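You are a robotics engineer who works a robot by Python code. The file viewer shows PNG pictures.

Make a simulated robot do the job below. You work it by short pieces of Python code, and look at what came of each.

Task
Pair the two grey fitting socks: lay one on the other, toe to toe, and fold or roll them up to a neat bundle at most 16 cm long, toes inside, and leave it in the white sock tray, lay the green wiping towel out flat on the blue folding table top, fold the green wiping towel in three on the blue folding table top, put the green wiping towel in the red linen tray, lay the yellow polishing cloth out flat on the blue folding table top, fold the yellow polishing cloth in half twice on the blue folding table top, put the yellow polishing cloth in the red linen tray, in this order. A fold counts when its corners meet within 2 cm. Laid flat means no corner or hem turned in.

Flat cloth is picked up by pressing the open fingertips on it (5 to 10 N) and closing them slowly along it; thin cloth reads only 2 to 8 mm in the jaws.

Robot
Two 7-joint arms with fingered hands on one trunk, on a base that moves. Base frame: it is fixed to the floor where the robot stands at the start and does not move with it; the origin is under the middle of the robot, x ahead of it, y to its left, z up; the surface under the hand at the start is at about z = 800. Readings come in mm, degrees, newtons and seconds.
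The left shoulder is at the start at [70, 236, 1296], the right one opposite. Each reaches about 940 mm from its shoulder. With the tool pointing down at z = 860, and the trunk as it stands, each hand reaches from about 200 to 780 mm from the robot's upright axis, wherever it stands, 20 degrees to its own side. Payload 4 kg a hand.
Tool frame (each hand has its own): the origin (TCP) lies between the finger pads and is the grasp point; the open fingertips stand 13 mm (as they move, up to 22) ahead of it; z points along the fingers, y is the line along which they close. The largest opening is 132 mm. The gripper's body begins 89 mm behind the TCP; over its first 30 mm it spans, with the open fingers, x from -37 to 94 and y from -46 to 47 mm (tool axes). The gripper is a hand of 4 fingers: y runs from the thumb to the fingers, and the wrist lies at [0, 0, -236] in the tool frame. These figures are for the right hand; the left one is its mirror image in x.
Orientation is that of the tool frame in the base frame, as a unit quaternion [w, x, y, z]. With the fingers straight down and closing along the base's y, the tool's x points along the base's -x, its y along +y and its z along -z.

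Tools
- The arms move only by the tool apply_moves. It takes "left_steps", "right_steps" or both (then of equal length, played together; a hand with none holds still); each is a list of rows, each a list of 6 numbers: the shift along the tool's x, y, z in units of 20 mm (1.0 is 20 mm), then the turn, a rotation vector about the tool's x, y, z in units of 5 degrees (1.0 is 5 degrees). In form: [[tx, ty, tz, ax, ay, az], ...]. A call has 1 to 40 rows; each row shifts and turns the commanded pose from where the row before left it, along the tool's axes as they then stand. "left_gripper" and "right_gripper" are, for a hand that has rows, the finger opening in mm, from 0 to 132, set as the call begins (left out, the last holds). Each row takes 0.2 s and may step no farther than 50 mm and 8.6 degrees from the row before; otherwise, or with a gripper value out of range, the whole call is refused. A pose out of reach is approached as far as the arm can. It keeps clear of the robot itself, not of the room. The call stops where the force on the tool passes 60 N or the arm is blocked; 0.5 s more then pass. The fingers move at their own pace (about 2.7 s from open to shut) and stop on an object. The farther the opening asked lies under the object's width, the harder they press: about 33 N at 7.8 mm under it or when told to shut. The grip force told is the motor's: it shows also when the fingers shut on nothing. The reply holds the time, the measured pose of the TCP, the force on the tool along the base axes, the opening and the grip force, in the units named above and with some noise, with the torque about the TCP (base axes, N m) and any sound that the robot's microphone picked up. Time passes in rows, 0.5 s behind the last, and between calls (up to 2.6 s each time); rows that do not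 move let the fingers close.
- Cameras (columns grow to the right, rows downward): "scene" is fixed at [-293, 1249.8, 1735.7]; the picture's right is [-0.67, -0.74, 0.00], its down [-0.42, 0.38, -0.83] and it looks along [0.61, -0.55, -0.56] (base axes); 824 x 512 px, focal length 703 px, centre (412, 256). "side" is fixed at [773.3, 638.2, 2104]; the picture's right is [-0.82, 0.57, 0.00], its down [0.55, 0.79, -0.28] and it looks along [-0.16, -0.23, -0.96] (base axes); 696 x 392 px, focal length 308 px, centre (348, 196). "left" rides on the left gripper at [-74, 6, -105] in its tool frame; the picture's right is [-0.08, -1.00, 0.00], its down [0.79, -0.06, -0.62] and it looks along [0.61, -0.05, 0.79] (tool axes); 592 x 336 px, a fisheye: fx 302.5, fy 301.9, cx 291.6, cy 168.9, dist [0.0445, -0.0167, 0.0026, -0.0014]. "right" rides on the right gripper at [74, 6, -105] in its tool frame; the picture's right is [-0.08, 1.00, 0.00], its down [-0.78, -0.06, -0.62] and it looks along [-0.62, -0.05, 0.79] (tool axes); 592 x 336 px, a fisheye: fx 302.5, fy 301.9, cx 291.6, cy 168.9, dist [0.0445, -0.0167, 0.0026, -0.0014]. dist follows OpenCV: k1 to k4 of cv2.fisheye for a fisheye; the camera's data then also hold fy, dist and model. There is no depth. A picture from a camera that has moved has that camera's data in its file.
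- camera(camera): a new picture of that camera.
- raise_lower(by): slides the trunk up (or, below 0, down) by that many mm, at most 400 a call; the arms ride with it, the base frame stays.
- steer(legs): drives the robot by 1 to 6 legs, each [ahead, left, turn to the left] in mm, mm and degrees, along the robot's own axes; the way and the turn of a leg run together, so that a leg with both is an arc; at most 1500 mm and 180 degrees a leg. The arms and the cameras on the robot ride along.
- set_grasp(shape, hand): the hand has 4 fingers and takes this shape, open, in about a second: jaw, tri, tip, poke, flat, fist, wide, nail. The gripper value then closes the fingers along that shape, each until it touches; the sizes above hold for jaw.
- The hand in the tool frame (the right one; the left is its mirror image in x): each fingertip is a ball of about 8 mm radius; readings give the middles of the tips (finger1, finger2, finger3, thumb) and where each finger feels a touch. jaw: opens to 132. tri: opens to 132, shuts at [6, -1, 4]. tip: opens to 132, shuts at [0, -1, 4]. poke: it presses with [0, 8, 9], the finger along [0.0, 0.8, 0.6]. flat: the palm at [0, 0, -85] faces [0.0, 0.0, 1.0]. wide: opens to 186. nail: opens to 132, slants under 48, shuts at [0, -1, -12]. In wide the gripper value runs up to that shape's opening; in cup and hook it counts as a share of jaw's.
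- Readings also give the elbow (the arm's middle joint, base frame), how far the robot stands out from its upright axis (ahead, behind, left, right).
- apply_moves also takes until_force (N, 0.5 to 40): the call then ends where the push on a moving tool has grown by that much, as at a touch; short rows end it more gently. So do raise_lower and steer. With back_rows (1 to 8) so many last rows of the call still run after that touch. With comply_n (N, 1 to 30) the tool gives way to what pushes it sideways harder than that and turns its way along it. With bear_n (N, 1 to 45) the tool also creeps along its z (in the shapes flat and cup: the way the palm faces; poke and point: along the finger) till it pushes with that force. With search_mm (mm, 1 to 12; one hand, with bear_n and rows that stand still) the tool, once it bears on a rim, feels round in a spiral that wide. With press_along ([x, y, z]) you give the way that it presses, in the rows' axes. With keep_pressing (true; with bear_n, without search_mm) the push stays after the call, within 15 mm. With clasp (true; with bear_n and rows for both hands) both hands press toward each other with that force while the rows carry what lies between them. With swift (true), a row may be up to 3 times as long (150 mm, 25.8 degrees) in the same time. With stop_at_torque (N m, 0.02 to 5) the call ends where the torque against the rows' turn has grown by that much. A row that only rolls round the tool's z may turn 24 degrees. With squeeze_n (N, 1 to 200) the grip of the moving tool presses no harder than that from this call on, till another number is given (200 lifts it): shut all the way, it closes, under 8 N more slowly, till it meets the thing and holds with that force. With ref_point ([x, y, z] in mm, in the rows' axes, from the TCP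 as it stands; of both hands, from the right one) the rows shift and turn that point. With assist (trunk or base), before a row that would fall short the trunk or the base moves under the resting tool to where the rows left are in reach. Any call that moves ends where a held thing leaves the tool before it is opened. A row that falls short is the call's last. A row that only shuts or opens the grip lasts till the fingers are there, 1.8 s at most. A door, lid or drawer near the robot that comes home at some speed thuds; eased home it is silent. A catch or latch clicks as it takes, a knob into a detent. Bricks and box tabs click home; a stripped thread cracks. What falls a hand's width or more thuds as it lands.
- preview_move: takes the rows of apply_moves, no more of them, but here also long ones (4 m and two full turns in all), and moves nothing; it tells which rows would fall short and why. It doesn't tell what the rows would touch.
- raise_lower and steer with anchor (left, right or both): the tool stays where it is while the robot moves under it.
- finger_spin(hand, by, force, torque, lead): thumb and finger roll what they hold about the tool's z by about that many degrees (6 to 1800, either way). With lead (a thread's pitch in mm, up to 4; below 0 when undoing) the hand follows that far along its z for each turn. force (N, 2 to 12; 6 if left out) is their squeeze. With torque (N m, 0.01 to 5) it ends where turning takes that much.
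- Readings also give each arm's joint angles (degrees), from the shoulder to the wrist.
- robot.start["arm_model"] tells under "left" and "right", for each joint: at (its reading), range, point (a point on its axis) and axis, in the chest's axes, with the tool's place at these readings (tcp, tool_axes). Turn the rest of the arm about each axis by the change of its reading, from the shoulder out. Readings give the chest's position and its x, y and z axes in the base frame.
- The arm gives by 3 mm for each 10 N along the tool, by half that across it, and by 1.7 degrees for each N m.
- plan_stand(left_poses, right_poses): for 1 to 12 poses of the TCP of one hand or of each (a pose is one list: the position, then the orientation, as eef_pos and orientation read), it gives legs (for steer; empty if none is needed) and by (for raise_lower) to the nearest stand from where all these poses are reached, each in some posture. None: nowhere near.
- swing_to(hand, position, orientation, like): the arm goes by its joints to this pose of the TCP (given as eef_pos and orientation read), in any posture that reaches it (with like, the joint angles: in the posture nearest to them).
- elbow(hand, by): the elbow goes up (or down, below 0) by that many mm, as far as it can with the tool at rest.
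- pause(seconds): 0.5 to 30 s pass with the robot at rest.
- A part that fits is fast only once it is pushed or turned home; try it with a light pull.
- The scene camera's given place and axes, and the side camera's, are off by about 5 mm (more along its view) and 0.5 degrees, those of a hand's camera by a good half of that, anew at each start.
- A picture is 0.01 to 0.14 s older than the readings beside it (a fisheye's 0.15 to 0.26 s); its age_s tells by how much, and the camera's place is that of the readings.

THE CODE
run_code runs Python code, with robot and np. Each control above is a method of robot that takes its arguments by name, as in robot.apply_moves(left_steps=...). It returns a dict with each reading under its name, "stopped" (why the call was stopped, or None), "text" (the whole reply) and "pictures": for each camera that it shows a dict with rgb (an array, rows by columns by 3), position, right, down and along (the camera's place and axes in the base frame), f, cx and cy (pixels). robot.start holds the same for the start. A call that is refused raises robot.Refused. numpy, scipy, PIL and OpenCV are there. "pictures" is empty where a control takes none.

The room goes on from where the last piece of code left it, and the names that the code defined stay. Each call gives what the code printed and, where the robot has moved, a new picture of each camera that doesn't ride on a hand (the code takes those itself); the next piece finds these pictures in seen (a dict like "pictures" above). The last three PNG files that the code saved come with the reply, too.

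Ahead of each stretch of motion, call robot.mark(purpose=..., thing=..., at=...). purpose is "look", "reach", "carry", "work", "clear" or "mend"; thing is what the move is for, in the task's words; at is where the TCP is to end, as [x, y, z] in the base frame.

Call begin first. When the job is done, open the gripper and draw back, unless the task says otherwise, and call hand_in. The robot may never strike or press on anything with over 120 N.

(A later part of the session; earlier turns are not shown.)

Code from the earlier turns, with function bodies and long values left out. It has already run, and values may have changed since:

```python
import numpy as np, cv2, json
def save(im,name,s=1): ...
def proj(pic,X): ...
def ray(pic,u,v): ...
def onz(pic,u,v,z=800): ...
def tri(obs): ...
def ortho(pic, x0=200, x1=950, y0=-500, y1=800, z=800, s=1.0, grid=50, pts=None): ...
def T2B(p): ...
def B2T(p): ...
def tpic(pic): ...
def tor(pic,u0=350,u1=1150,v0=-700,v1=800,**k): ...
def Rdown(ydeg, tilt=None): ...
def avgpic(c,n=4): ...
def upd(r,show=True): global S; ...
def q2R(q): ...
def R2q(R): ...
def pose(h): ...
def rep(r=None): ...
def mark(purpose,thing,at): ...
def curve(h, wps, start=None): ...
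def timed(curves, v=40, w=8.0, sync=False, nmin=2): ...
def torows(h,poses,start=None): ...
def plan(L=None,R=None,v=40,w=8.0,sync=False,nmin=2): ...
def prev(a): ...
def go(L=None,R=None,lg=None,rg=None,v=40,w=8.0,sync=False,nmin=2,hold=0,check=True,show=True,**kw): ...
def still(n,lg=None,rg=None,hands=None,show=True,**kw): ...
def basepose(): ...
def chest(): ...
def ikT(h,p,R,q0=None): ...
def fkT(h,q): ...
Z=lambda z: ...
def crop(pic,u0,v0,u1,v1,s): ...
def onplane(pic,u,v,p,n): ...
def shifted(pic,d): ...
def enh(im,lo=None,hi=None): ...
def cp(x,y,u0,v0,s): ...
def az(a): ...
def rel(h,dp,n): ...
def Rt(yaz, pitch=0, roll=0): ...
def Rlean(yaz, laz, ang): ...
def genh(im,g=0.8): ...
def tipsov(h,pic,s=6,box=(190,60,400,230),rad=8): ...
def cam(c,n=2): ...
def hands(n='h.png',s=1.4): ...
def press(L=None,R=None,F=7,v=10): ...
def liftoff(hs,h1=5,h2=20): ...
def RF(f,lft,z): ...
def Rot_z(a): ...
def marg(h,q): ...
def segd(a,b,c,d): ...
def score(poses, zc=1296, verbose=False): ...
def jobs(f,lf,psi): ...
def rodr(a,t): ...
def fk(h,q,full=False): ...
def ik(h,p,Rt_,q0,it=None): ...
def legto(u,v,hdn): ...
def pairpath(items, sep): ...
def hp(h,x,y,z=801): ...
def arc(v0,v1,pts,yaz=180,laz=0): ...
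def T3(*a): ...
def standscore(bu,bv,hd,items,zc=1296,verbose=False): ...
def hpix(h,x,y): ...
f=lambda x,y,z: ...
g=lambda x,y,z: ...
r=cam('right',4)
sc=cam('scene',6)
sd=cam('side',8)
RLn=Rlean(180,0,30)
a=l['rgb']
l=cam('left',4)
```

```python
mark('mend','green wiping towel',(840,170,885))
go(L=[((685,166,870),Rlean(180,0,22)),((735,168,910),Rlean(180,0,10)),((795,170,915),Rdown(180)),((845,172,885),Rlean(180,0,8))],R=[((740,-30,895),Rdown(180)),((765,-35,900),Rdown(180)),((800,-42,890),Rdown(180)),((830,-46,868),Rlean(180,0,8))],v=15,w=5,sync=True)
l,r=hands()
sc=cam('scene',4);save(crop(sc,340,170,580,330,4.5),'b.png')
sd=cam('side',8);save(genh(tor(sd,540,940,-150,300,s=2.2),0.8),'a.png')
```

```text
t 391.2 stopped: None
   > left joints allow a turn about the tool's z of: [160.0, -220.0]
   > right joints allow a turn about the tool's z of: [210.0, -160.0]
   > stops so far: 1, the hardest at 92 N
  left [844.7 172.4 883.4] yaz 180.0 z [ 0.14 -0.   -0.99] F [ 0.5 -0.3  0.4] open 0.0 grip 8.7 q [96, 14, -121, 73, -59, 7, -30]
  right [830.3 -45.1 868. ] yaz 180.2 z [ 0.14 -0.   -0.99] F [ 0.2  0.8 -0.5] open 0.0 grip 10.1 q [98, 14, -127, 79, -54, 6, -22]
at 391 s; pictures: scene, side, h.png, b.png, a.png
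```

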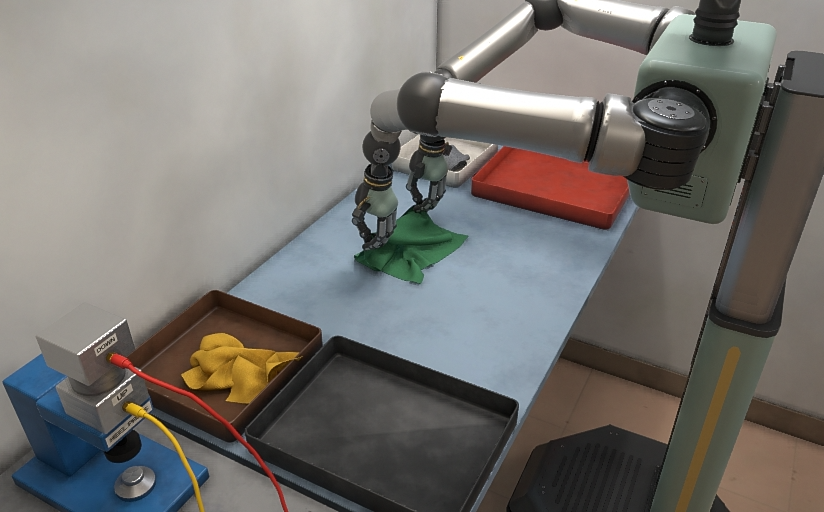

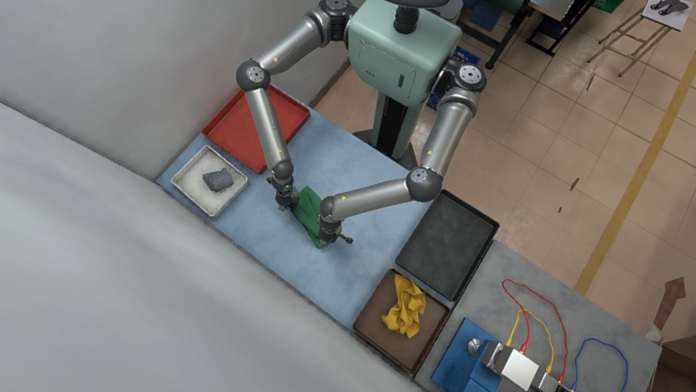

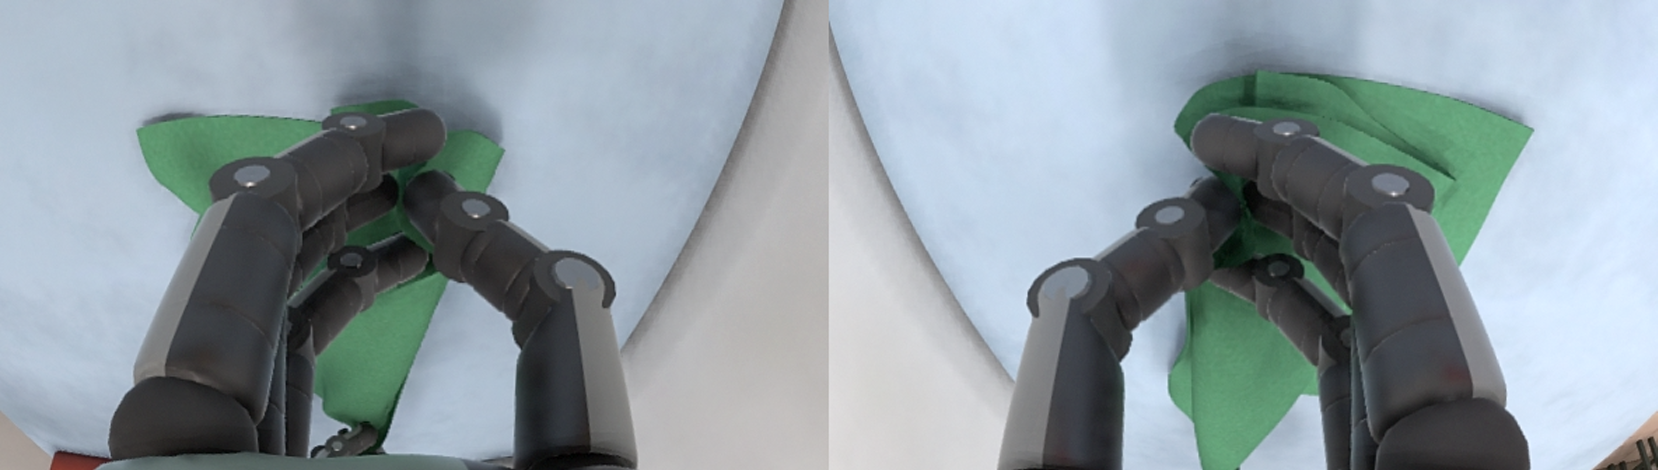

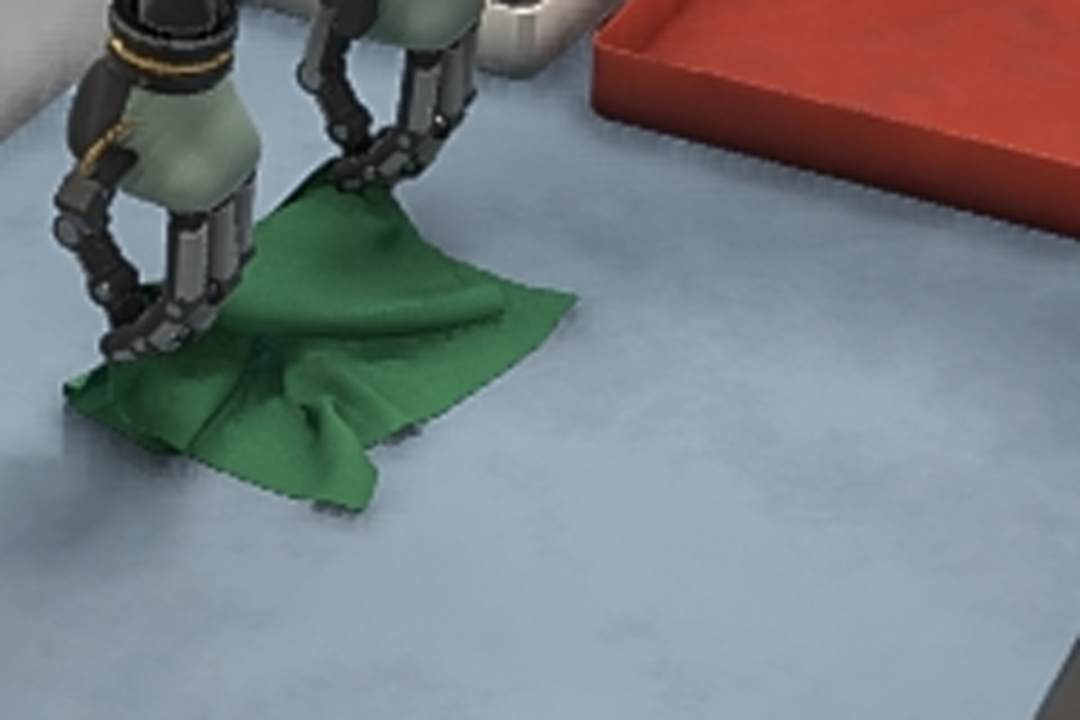

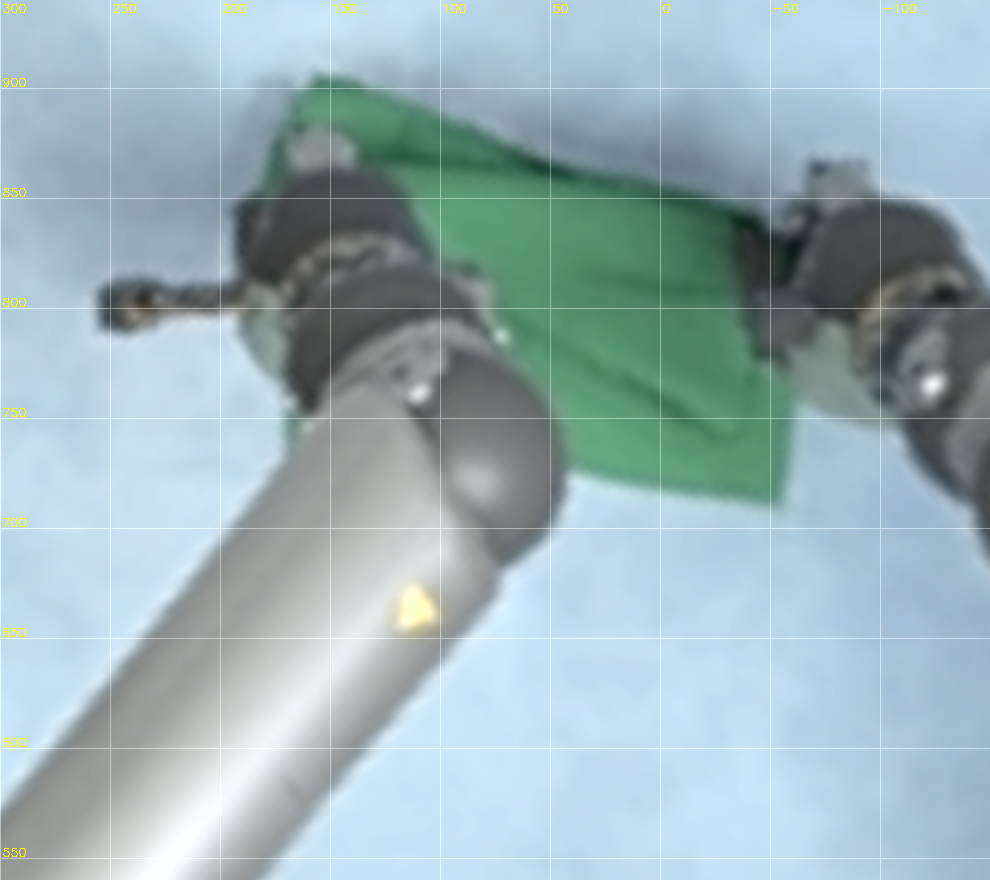

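```python
go(L=[((868,172,848),Rlean(180,0,14))],R=[((856,-46,842),Rlean(180,0,14))],v=12,w=5,sync=True,show=False)
still(6,lg=35,rg=35,show=False)
mark('mend','green wiping towel',(760,160,890))
go(L=[((860,172,885),Rlean(180,0,10)),((765,160,895),Rdown(180))],R=[((848,-46,885),Rlean(170,0,10)),((745,-30,895),Rdown(120))],v=25,w=8,sync=True,hold=1)
l,r=hands()
sc=cam('scene',4);save(crop(sc,340,170,580,330,4.5),'b.png')
save(genh(np.hstack([tor(l,680,900,60,240,s=3.6,z=803),tor(r,680,900,-100,80,s=3.6,z=803)]),0.65),'a.png')
```

```text
t 397.7 stopped: None
   > left joints allow a turn about the tool's z of: [160.0, -200.0]
   > right joints allow a turn about the tool's z of: [130.0, -230.0]
   > stops so far: 1, the hardest at 92 N
  left [767.1 159.9 895.9] yaz 180.0 z [ 0.  0. -1.] F [ 0.2  0.3 -0.1] open 36.3 grip 0.1 q [97, 17, -118, 85, -65, 9, -23]
  right [744.1 -30.6 894.4] yaz 119.5 z [-0.  0. -1.] F [0.2 0.2 0.1] open 33.4 grip 0.0 q [92, 21, -109, 90, -72, 2, 41]
at 398 s; pictures: scene, side, h.png, b.png, a.png
```

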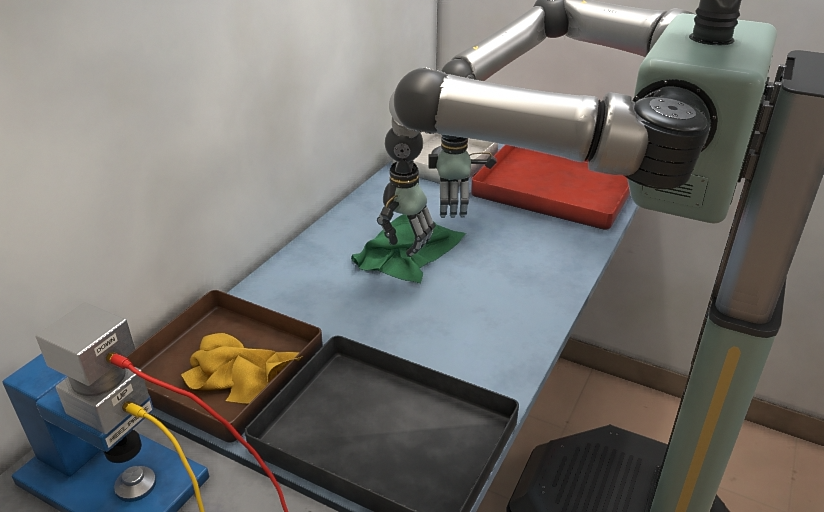

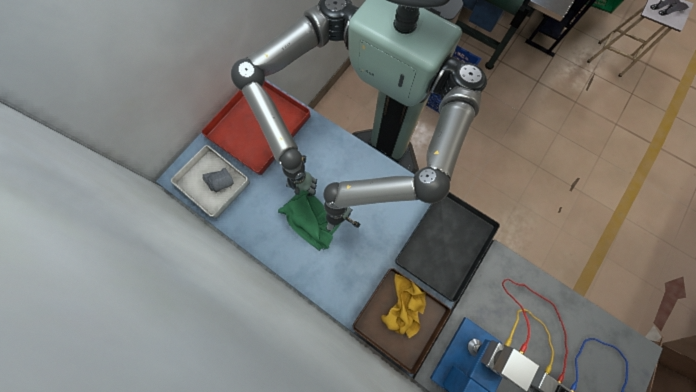

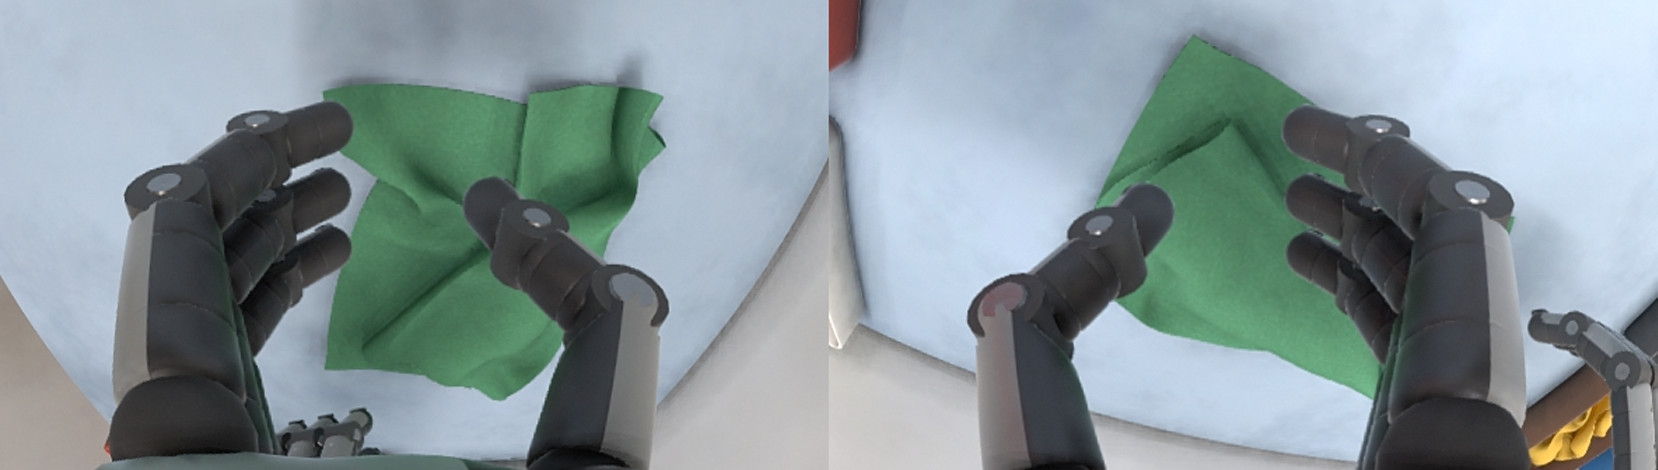

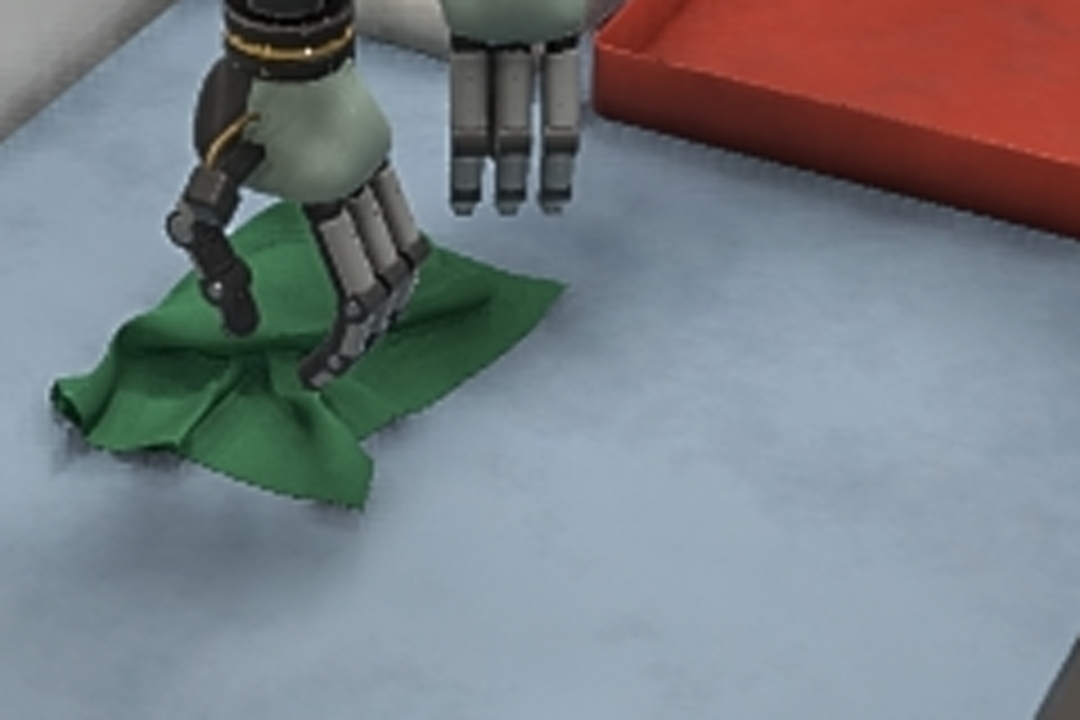

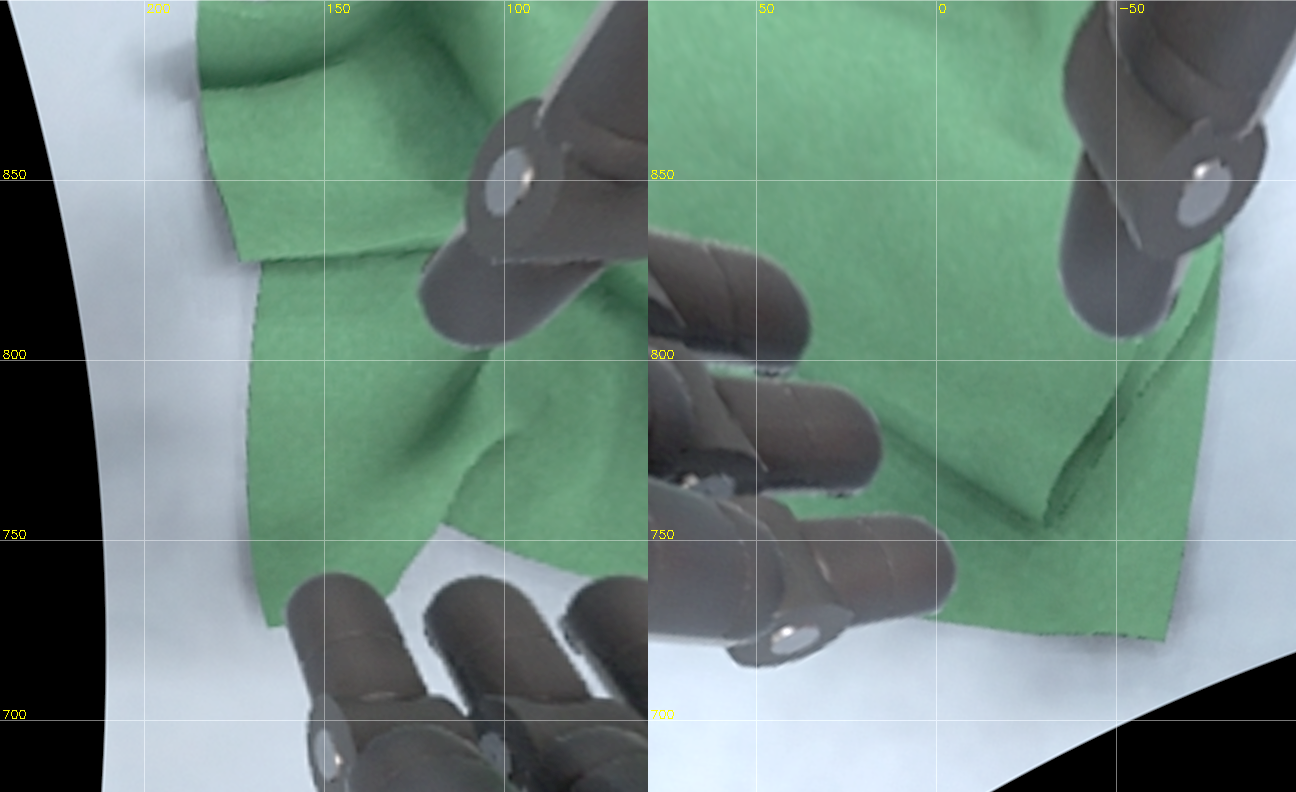

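```python
mark('mend','green wiping towel',(759,157,816))
go(L=[((759,157,830),Rdown(180))],R=[((753,-55,865),Rdown(165)),((755,-57,830),Rdown(176))],v=16,w=8,show=False)
press(L=(759,157,819),R=(755,-57,819),F=6)
l,r=hands('h0.png')
still(10,lg=0,rg=0,bear_n=6,squeeze_n=7)
l,r=hands()
```

```text
t 402.9 stopped: None
   > left_mean force: [-0.89, -0.29, 5.52]
   > right_mean force: [-0.29, -0.49, 5.71]
   > left joints allow a turn about the tool's z of: [160.0, -210.0]
   > right joints allow a turn about the tool's z of: [200.0, -160.0]
   > stops so far: 1, the hardest at 92 N
  left [757.1 156.7 816. ] yaz 180.0 z [-0.  0. -1.] F [-1.3  0.   4.3] open 35.8 grip 0.0 q [89, 14, -121, 79, -59, 4, -25]
  right [755.9 -55.9 814.9] yaz 176.3 z [ 0.01  0.   -1.  ] F [-0.4  0.7  6.2] open 35.5 grip 0.0 q [91, 18, -123, 84, -57, 4, -18]
left torque in tool axes [-0.14 -0.03 -0.03]
right torque in tool axes [ 0.08 -0.03 -0.05]
t 405.7 stopped: None
   > left_mean force: [0.07, 0.15, 6.31]
   > left_touch: [-, -, [23.5, 4.8, 15.7], -]
   > right_mean force: [0.23, 0.21, 5.9]
   > left joints allow a turn about the tool's z of: [160.0, -210.0]
   > right joints allow a turn about the tool's z of: [200.0, -160.0]
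   > stops so far: 1, the hardest at 92 N
  left [757.7 156.4 814.3] yaz 180.0 z [ 0. -0. -1.] F [-0.6  0.4  6.6] open 0.0 grip 7.0 q [89, 14, -121, 79, -59, 4, -25]
  right [756.2 -55.5 815.1] yaz 176.3 z [ 0.01  0.   -1.  ] F [-0.1  0.3  5.7] open 0.0 grip 6.9 q [91, 18, -123, 84, -57, 4, -18]
at 406 s; pictures: scene, side, h0.png, h.png
```

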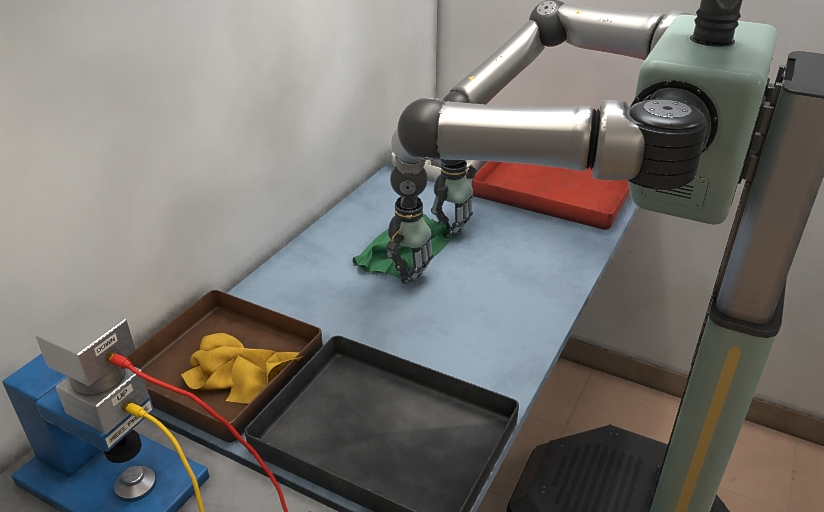

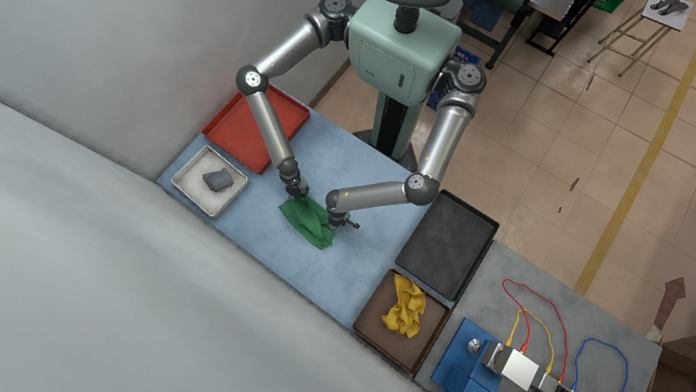

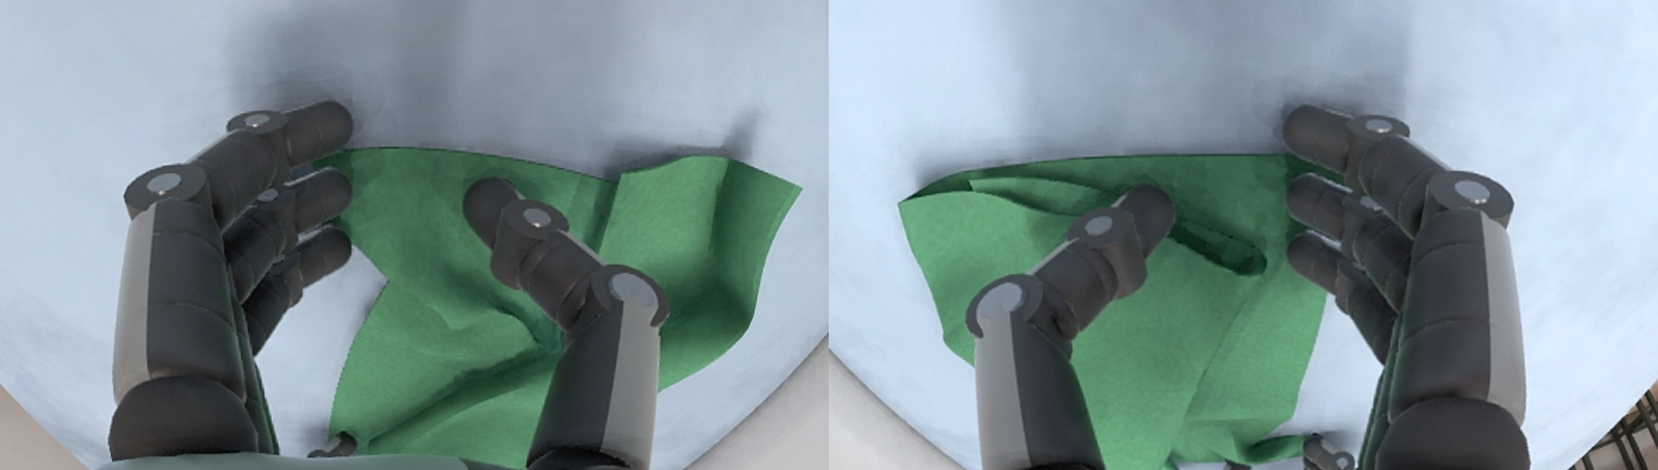

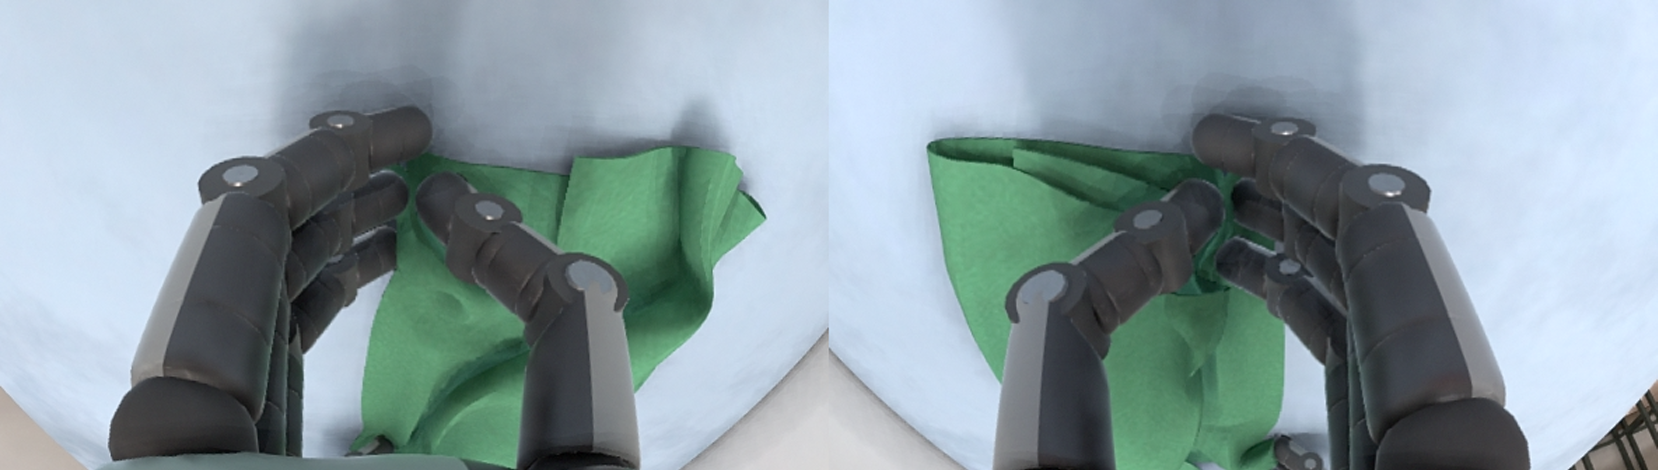

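```python
still(2,lg=0,rg=0,squeeze_n=10,show=False)
liftoff(['left','right'])
mark('mend','green wiping towel',(600,178,1250))
go(L=[((760,165,900),Rdown(180)),((720,176,1060),Rdown(180)),((600,178,1250),Rdown(180))],R=[((758,-60,900),Rdown(180)),((720,-64,1060),Rdown(180)),((600,-64,1250),Rdown(180))],v=28,sync=True,hold=3)
l,r=hands()
sc=cam('scene',4);save(crop(sc,380,30,640,350,3),'b.png')
```

```text
t 409.0 stopped: None
   > left joints allow a turn about the tool's z of: [160.0, -210.0]
   > right joints allow a turn about the tool's z of: [200.0, -160.0]
   > stops so far: 1, the hardest at 92 N
  left [758.9 157.3 837.6] yaz 180.0 z [ 0. -0. -1.] F [-0.9  0.2 -0.4] open 0.0 grip 10.1 q [91, 15, -119, 82, -61, 5, -24]
  right [756.7 -58.3 837.5] yaz 176.3 z [ 0.  0. -1.] F [-0.7  0.1 -0.5] open 0.0 grip 10.2 q [93, 19, -122, 86, -59, 4, -17]
t 414.0 stopped: None
   > left_mean force: [-0.28, 0.11, -0.3]
   > right_mean force: [-0.17, 0.11, -0.09]
   > left joints allow a turn about the tool's z of: [170.0, -170.0]
   > right joints allow a turn about the tool's z of: [170.0, -170.0]
   > stops so far: 1, the hardest at 92 N
  left [ 601.2  177.1 1252.2] yaz 180.0 z [ 0. -0. -1.] F [-0.5  0.8  0.5] open 0.0 grip 9.9 q [152, 28, -114, 118, -71, 50, -4]
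  right [ 598.6  -63.9 1249.5] yaz 180.0 z [-0.01 -0.   -1.  ] F [ 0.3  0.3 -0.2] open 0.0 grip 10.0 q [152, 30, -114, 120, -72, 50, -1]
at 416 s; pictures: scene, side, h.png, b.png
```

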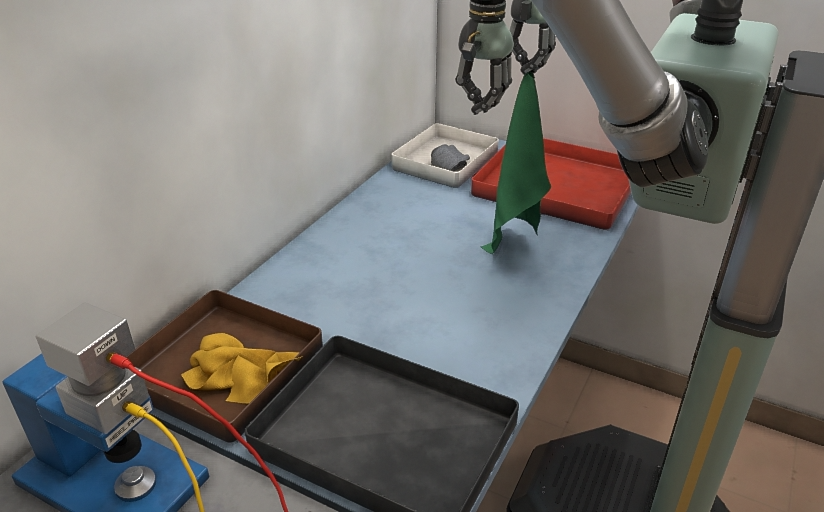

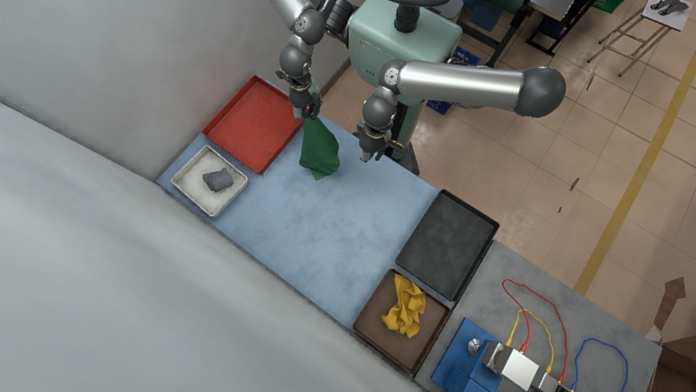

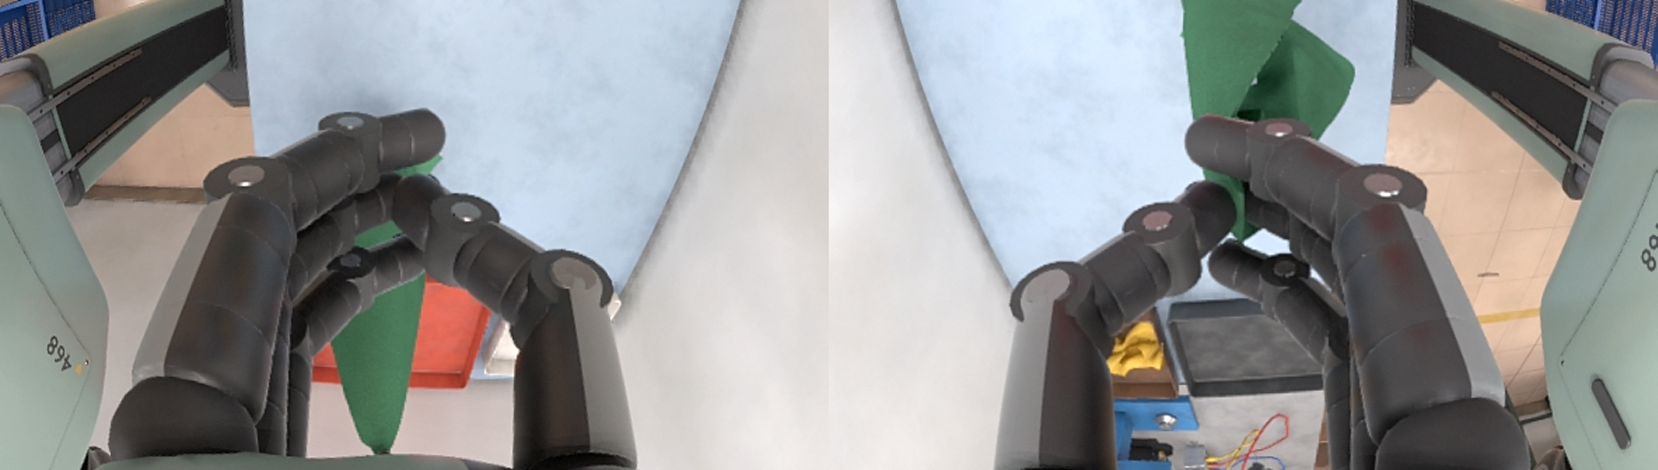

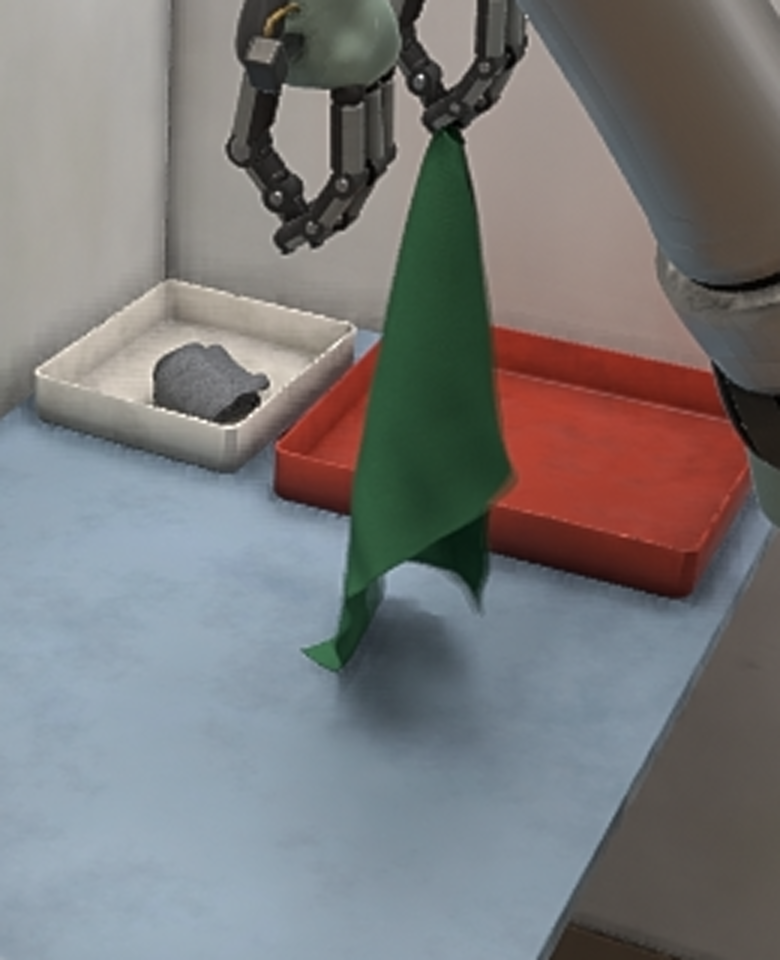

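```python
sc=cam('scene',8);sd=cam('side',10);r=cam('right',6);l=cam('left',4)
save(genh(crop(sc,470,140,570,265,8),0.55),'a.png')
save(genh(crop(sd,285,105,355,190,12),0.6),'b.png')
save(genh(crop(r,230,0,400,180,5.5),0.55),'c.png')
```

```text
at 419 s; pictures: a.png, b.png, c.png
```

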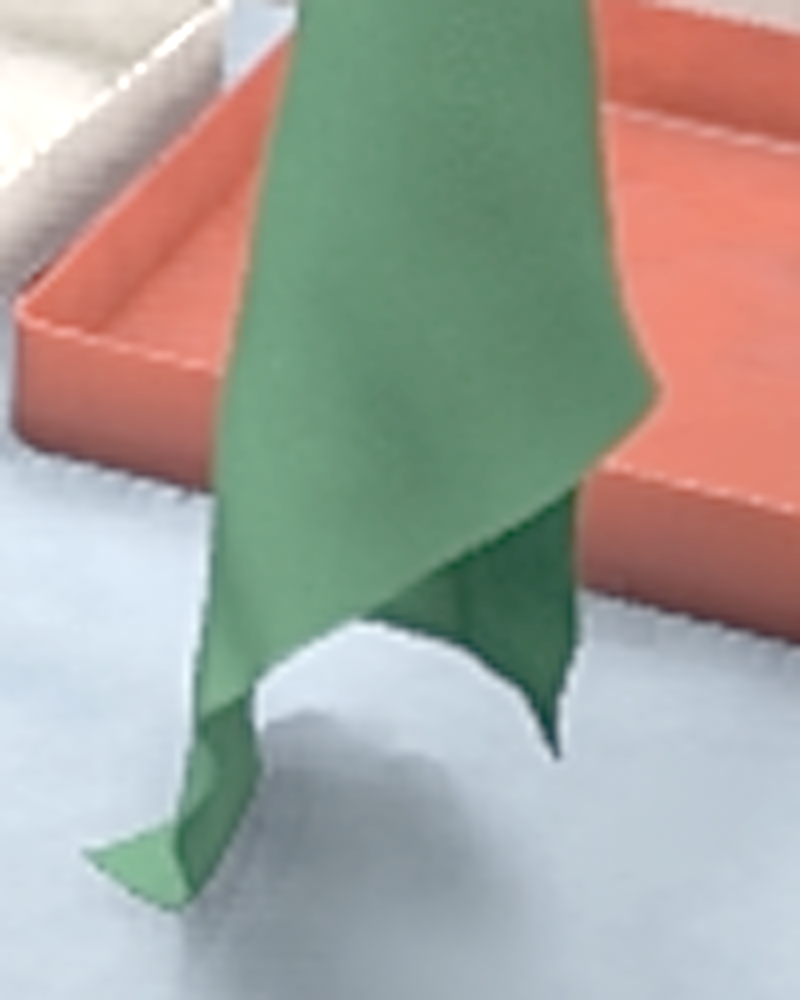

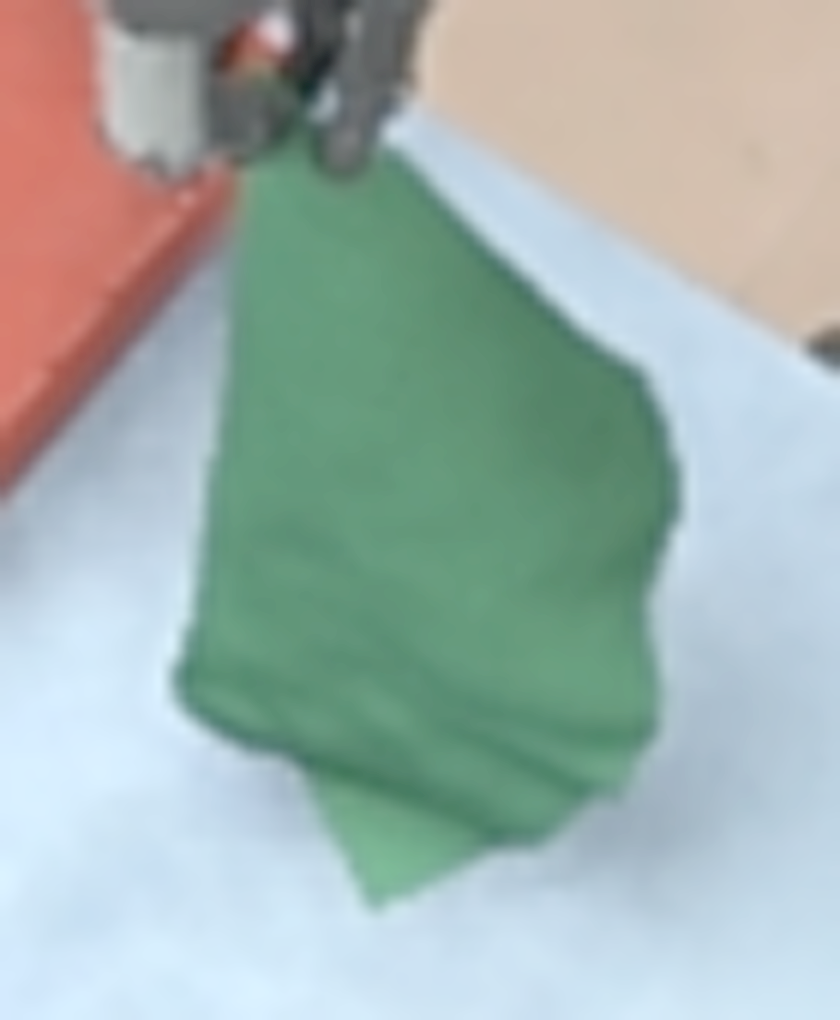

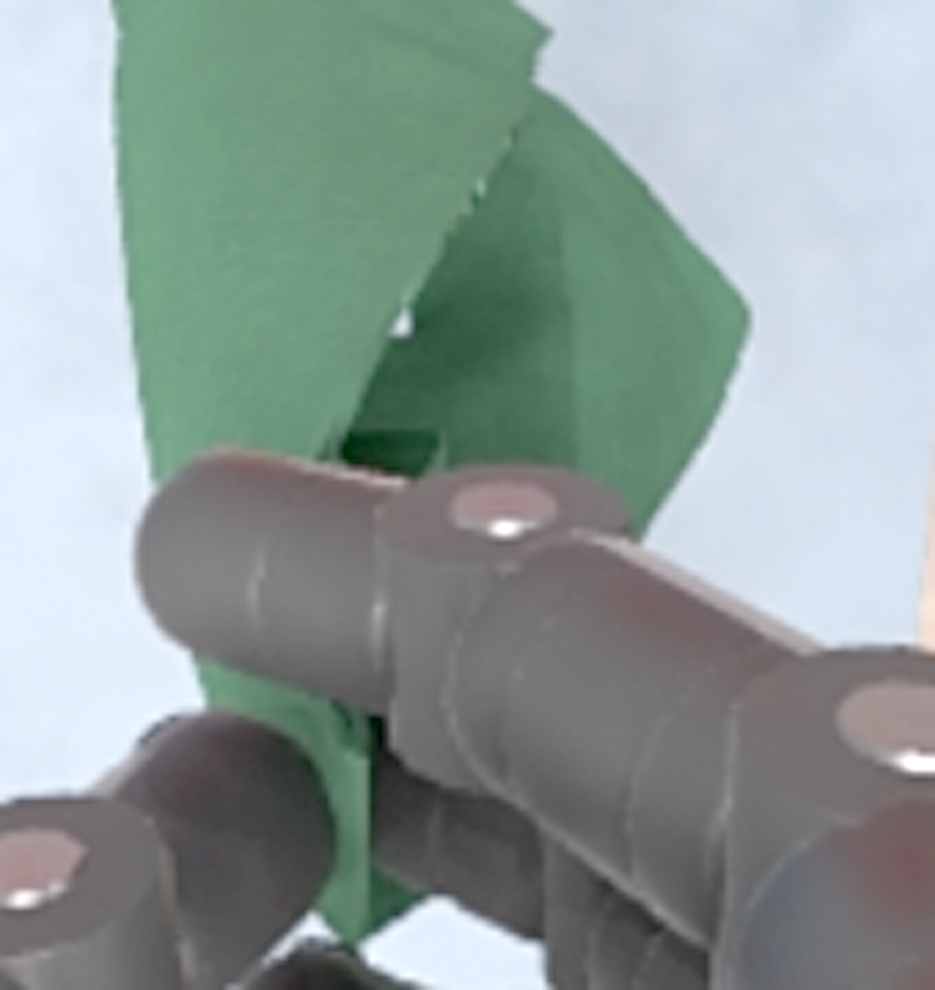

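```python
C=T3((sc,*cp(662,390,470,140,8)),(r,*cp(751,315,230,0,5.5)));print('corner',C)
def pj(pic,P): return np.round(proj(tpic(pic),np.array(P,float)),1)
print('in side crop',(pj(sd,C)-[285,105])*12)
print('NR',T3((sc,*cp(555,760,470,140,8)),(r,*cp(553,32,230,0,5.5))))
print('NL',T3((sc,*cp(82,853,470,140,8)),(sd,*cp(378,910,285,105,12))))
# hem points: search along the scene ray for the point that meets the right camera's outline
def along(pic,xy,pic2,A,B):
    tp=tpic(pic);d=ray(tp,*xy);o=tp['position'];best=None
    for t in np.arange(1200,2100,1.):
        P=o+d/np.linalg.norm(d)*t;q=proj(tpic(pic2),P);ab=np.array(B)-A;s=np.clip((q-A)@ab/(ab@ab),0,1);e=np.linalg.norm(q-(A+s*ab))
        if best is None or e<best[0]: best=(e,P)
    return np.round(best[1],1),round(best[0],1)
A=np.array(cp(751,315,230,0,5.5))
for xy in [(625,440),(590,475),(520,520)]: print('long hem',along(sc,cp(*xy,470,140,8),r,A,np.array(cp(535,85,230,0,5.5))))
for xy in [(632,330),(615,260),(603,150)]: print('short hem',along(sc,cp(*xy,470,140,8),r,A,np.array(cp(640,540,230,0,5.5))))
```

```text
corner [ 508.9  -26.  1006.1]
in side crop [620.4 338.4]
NR [535.4 -68.5 856.9]
NL [667.6 -33.7 803.1]
long hem (array([514.9, -27.9, 988.4]), np.float64(0.0))
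long hem (array([526.9, -40.3, 968.1]), np.float64(0.1))
long hem (array([552.3, -64.5, 934.5]), np.float64(2.1))
short hem (array([ 516.5,  -27.3, 1021.8]), np.float64(0.1))
short hem (array([ 523.5,  -27.4, 1040.9]), np.float64(0.3))
short hem (array([ 531.7,  -32.6, 1069. ]), np.float64(0.3))
at 419 s; pictures: none, as the robot has not moved
```

```python
mark('mend','green wiping towel',(630,70,1075))
RG=Rlean(225,-45,42)
go(L=[((600,180,1150),Rlean(200,-45,20)),((615,95,1095),RG)],R=[((690,-64,1256),Rdown(172)),((770,-64,1262),Rdown(160))],lg=90,v=16,w=6,hold=4)
sc=cam('scene',4);sd=cam('side',8);r=cam('right',3);l=cam('left',3)
save(genh(crop(sc,370,40,560,280,4.2),0.6),'a.png')
save(genh(crop(sd,250,130,380,240,8),0.6),'b.png')
save(genh(np.hstack([l['rgb'],r['rgb']]),0.6),'h.png',1.4)
```

```text
left hand would fall short: row 9, 10, 11, 12, 13, 14, 15 (row 9: joint 4 at its end (1 is at the shoulder); short by 14.0 mm and 5.0 degrees; the last pose is in reach with the trunk moved by 100.0 mm; with assist the robot looks for a place from which the rows are in reach)
left fingertips at the last pose, as now bent (base frame): [[529.0, 307.0, 1076.0], [544.0, 291.0, 1089.0], [560.0, 292.0, 1107.0], [546.0, 301.0, 1092.0]]
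right fingertips at the last pose, as now bent (base frame): [[748.0, 183.0, 1260.0], [735.0, 206.0, 1256.0], [747.0, 229.0, 1260.0], [752.0, 206.0, 1261.0]]
Traceback (most recent call last):
  File "code140", line 4, in <module>
    go(L=[((600,180,1150),Rlean(200,-45,20)),((615,95,1095),RG)],R=[((690,-64,1256),Rdown(172)),((770,-64,1262),Rdown(160))],lg=90,v=16,w=6,hold=4)
    ~~^^^^^^^^^^^^^^^^^^^^^^^^^^^^^^^^^^^^^^^^^^^^^^^^^^^^^^^^^^^^^^^^^^^^^^^^^^^^^^^^^^^^^^^^^^^^^^^^^^^^^^^^^^^^^^^^^^^^^^^^^^^^^^^^^^^^^^^^^^^^^
  File "code7", line 76, in go
    if check and not prev(a): raise RuntimeError('out of reach')
                              ^^^^^^^^^^^^^^^^^^^^^^^^^^^^^^^^^^
RuntimeError: out of reach
at 419 s; pictures: scene, side
```

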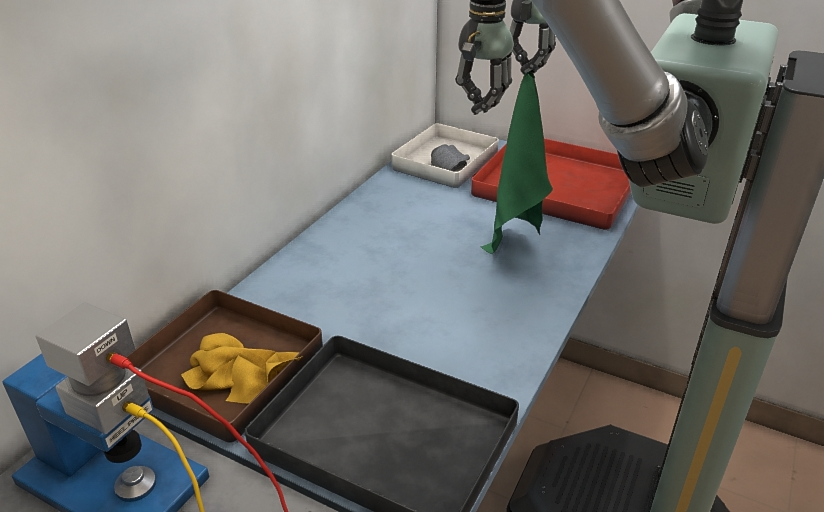

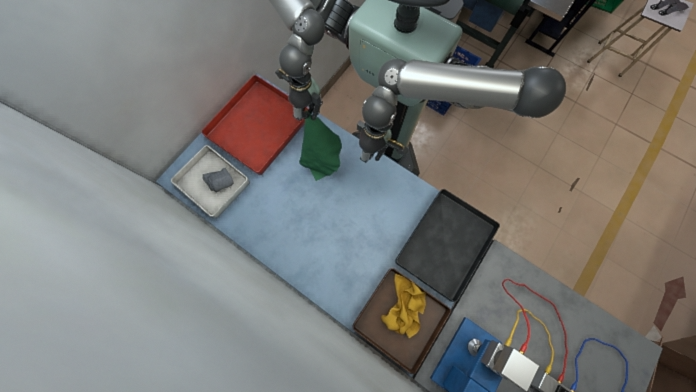

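```python
mark('mend','green wiping towel',(725,125,1085))
RG=Rlean(198,-72,42)
go(L=[((665,175,1170),Rlean(188,-72,20)),((725,125,1085),RG)],R=[((690,-64,1258),Rdown(155)),((770,-64,1266),Rdown(128))],lg=90,v=14,w=5,hold=4)
sc=cam('scene',4);sd=cam('side',8);r=cam('right',3);l=cam('left',3)
save(genh(crop(sc,370,40,560,280,4.2),0.6),'a.png')
save(genh(crop(sd,250,130,380,240,8),0.6),'b.png')
save(genh(np.hstack([l['rgb'],r['rgb']]),0.6),'h.png',1.4)
```

```text
t 424.0 stopped: None
   > left_mean force: [-0.05, -0.17, 0.01]
   > right_mean force: [0.14, -0.05, -0.23]
   > left joints allow a turn about the tool's z of: [180.0, -170.0]
   > right joints allow a turn about the tool's z of: [150.0, -200.0]
   > stops so far: 1, the hardest at 92 N
  left [ 721.2  127.1 1082.6] yaz 198.3 z [ 0.21 -0.64 -0.74] F [-0.1 -0.7  0. ] open 87.1 grip 0.0 q [116, 51, -120, 120, -31, 11, 2]
  right [ 771.1  -61.3 1267.3] yaz 128.1 z [ 0.01 -0.   -1.  ] F [0.8 0.1 0.1] open 0.0 grip 9.8 q [145, 10, -133, 81, -73, 56, 21]
at 426 s; pictures: scene, side, a.png, b.png, h.png
```

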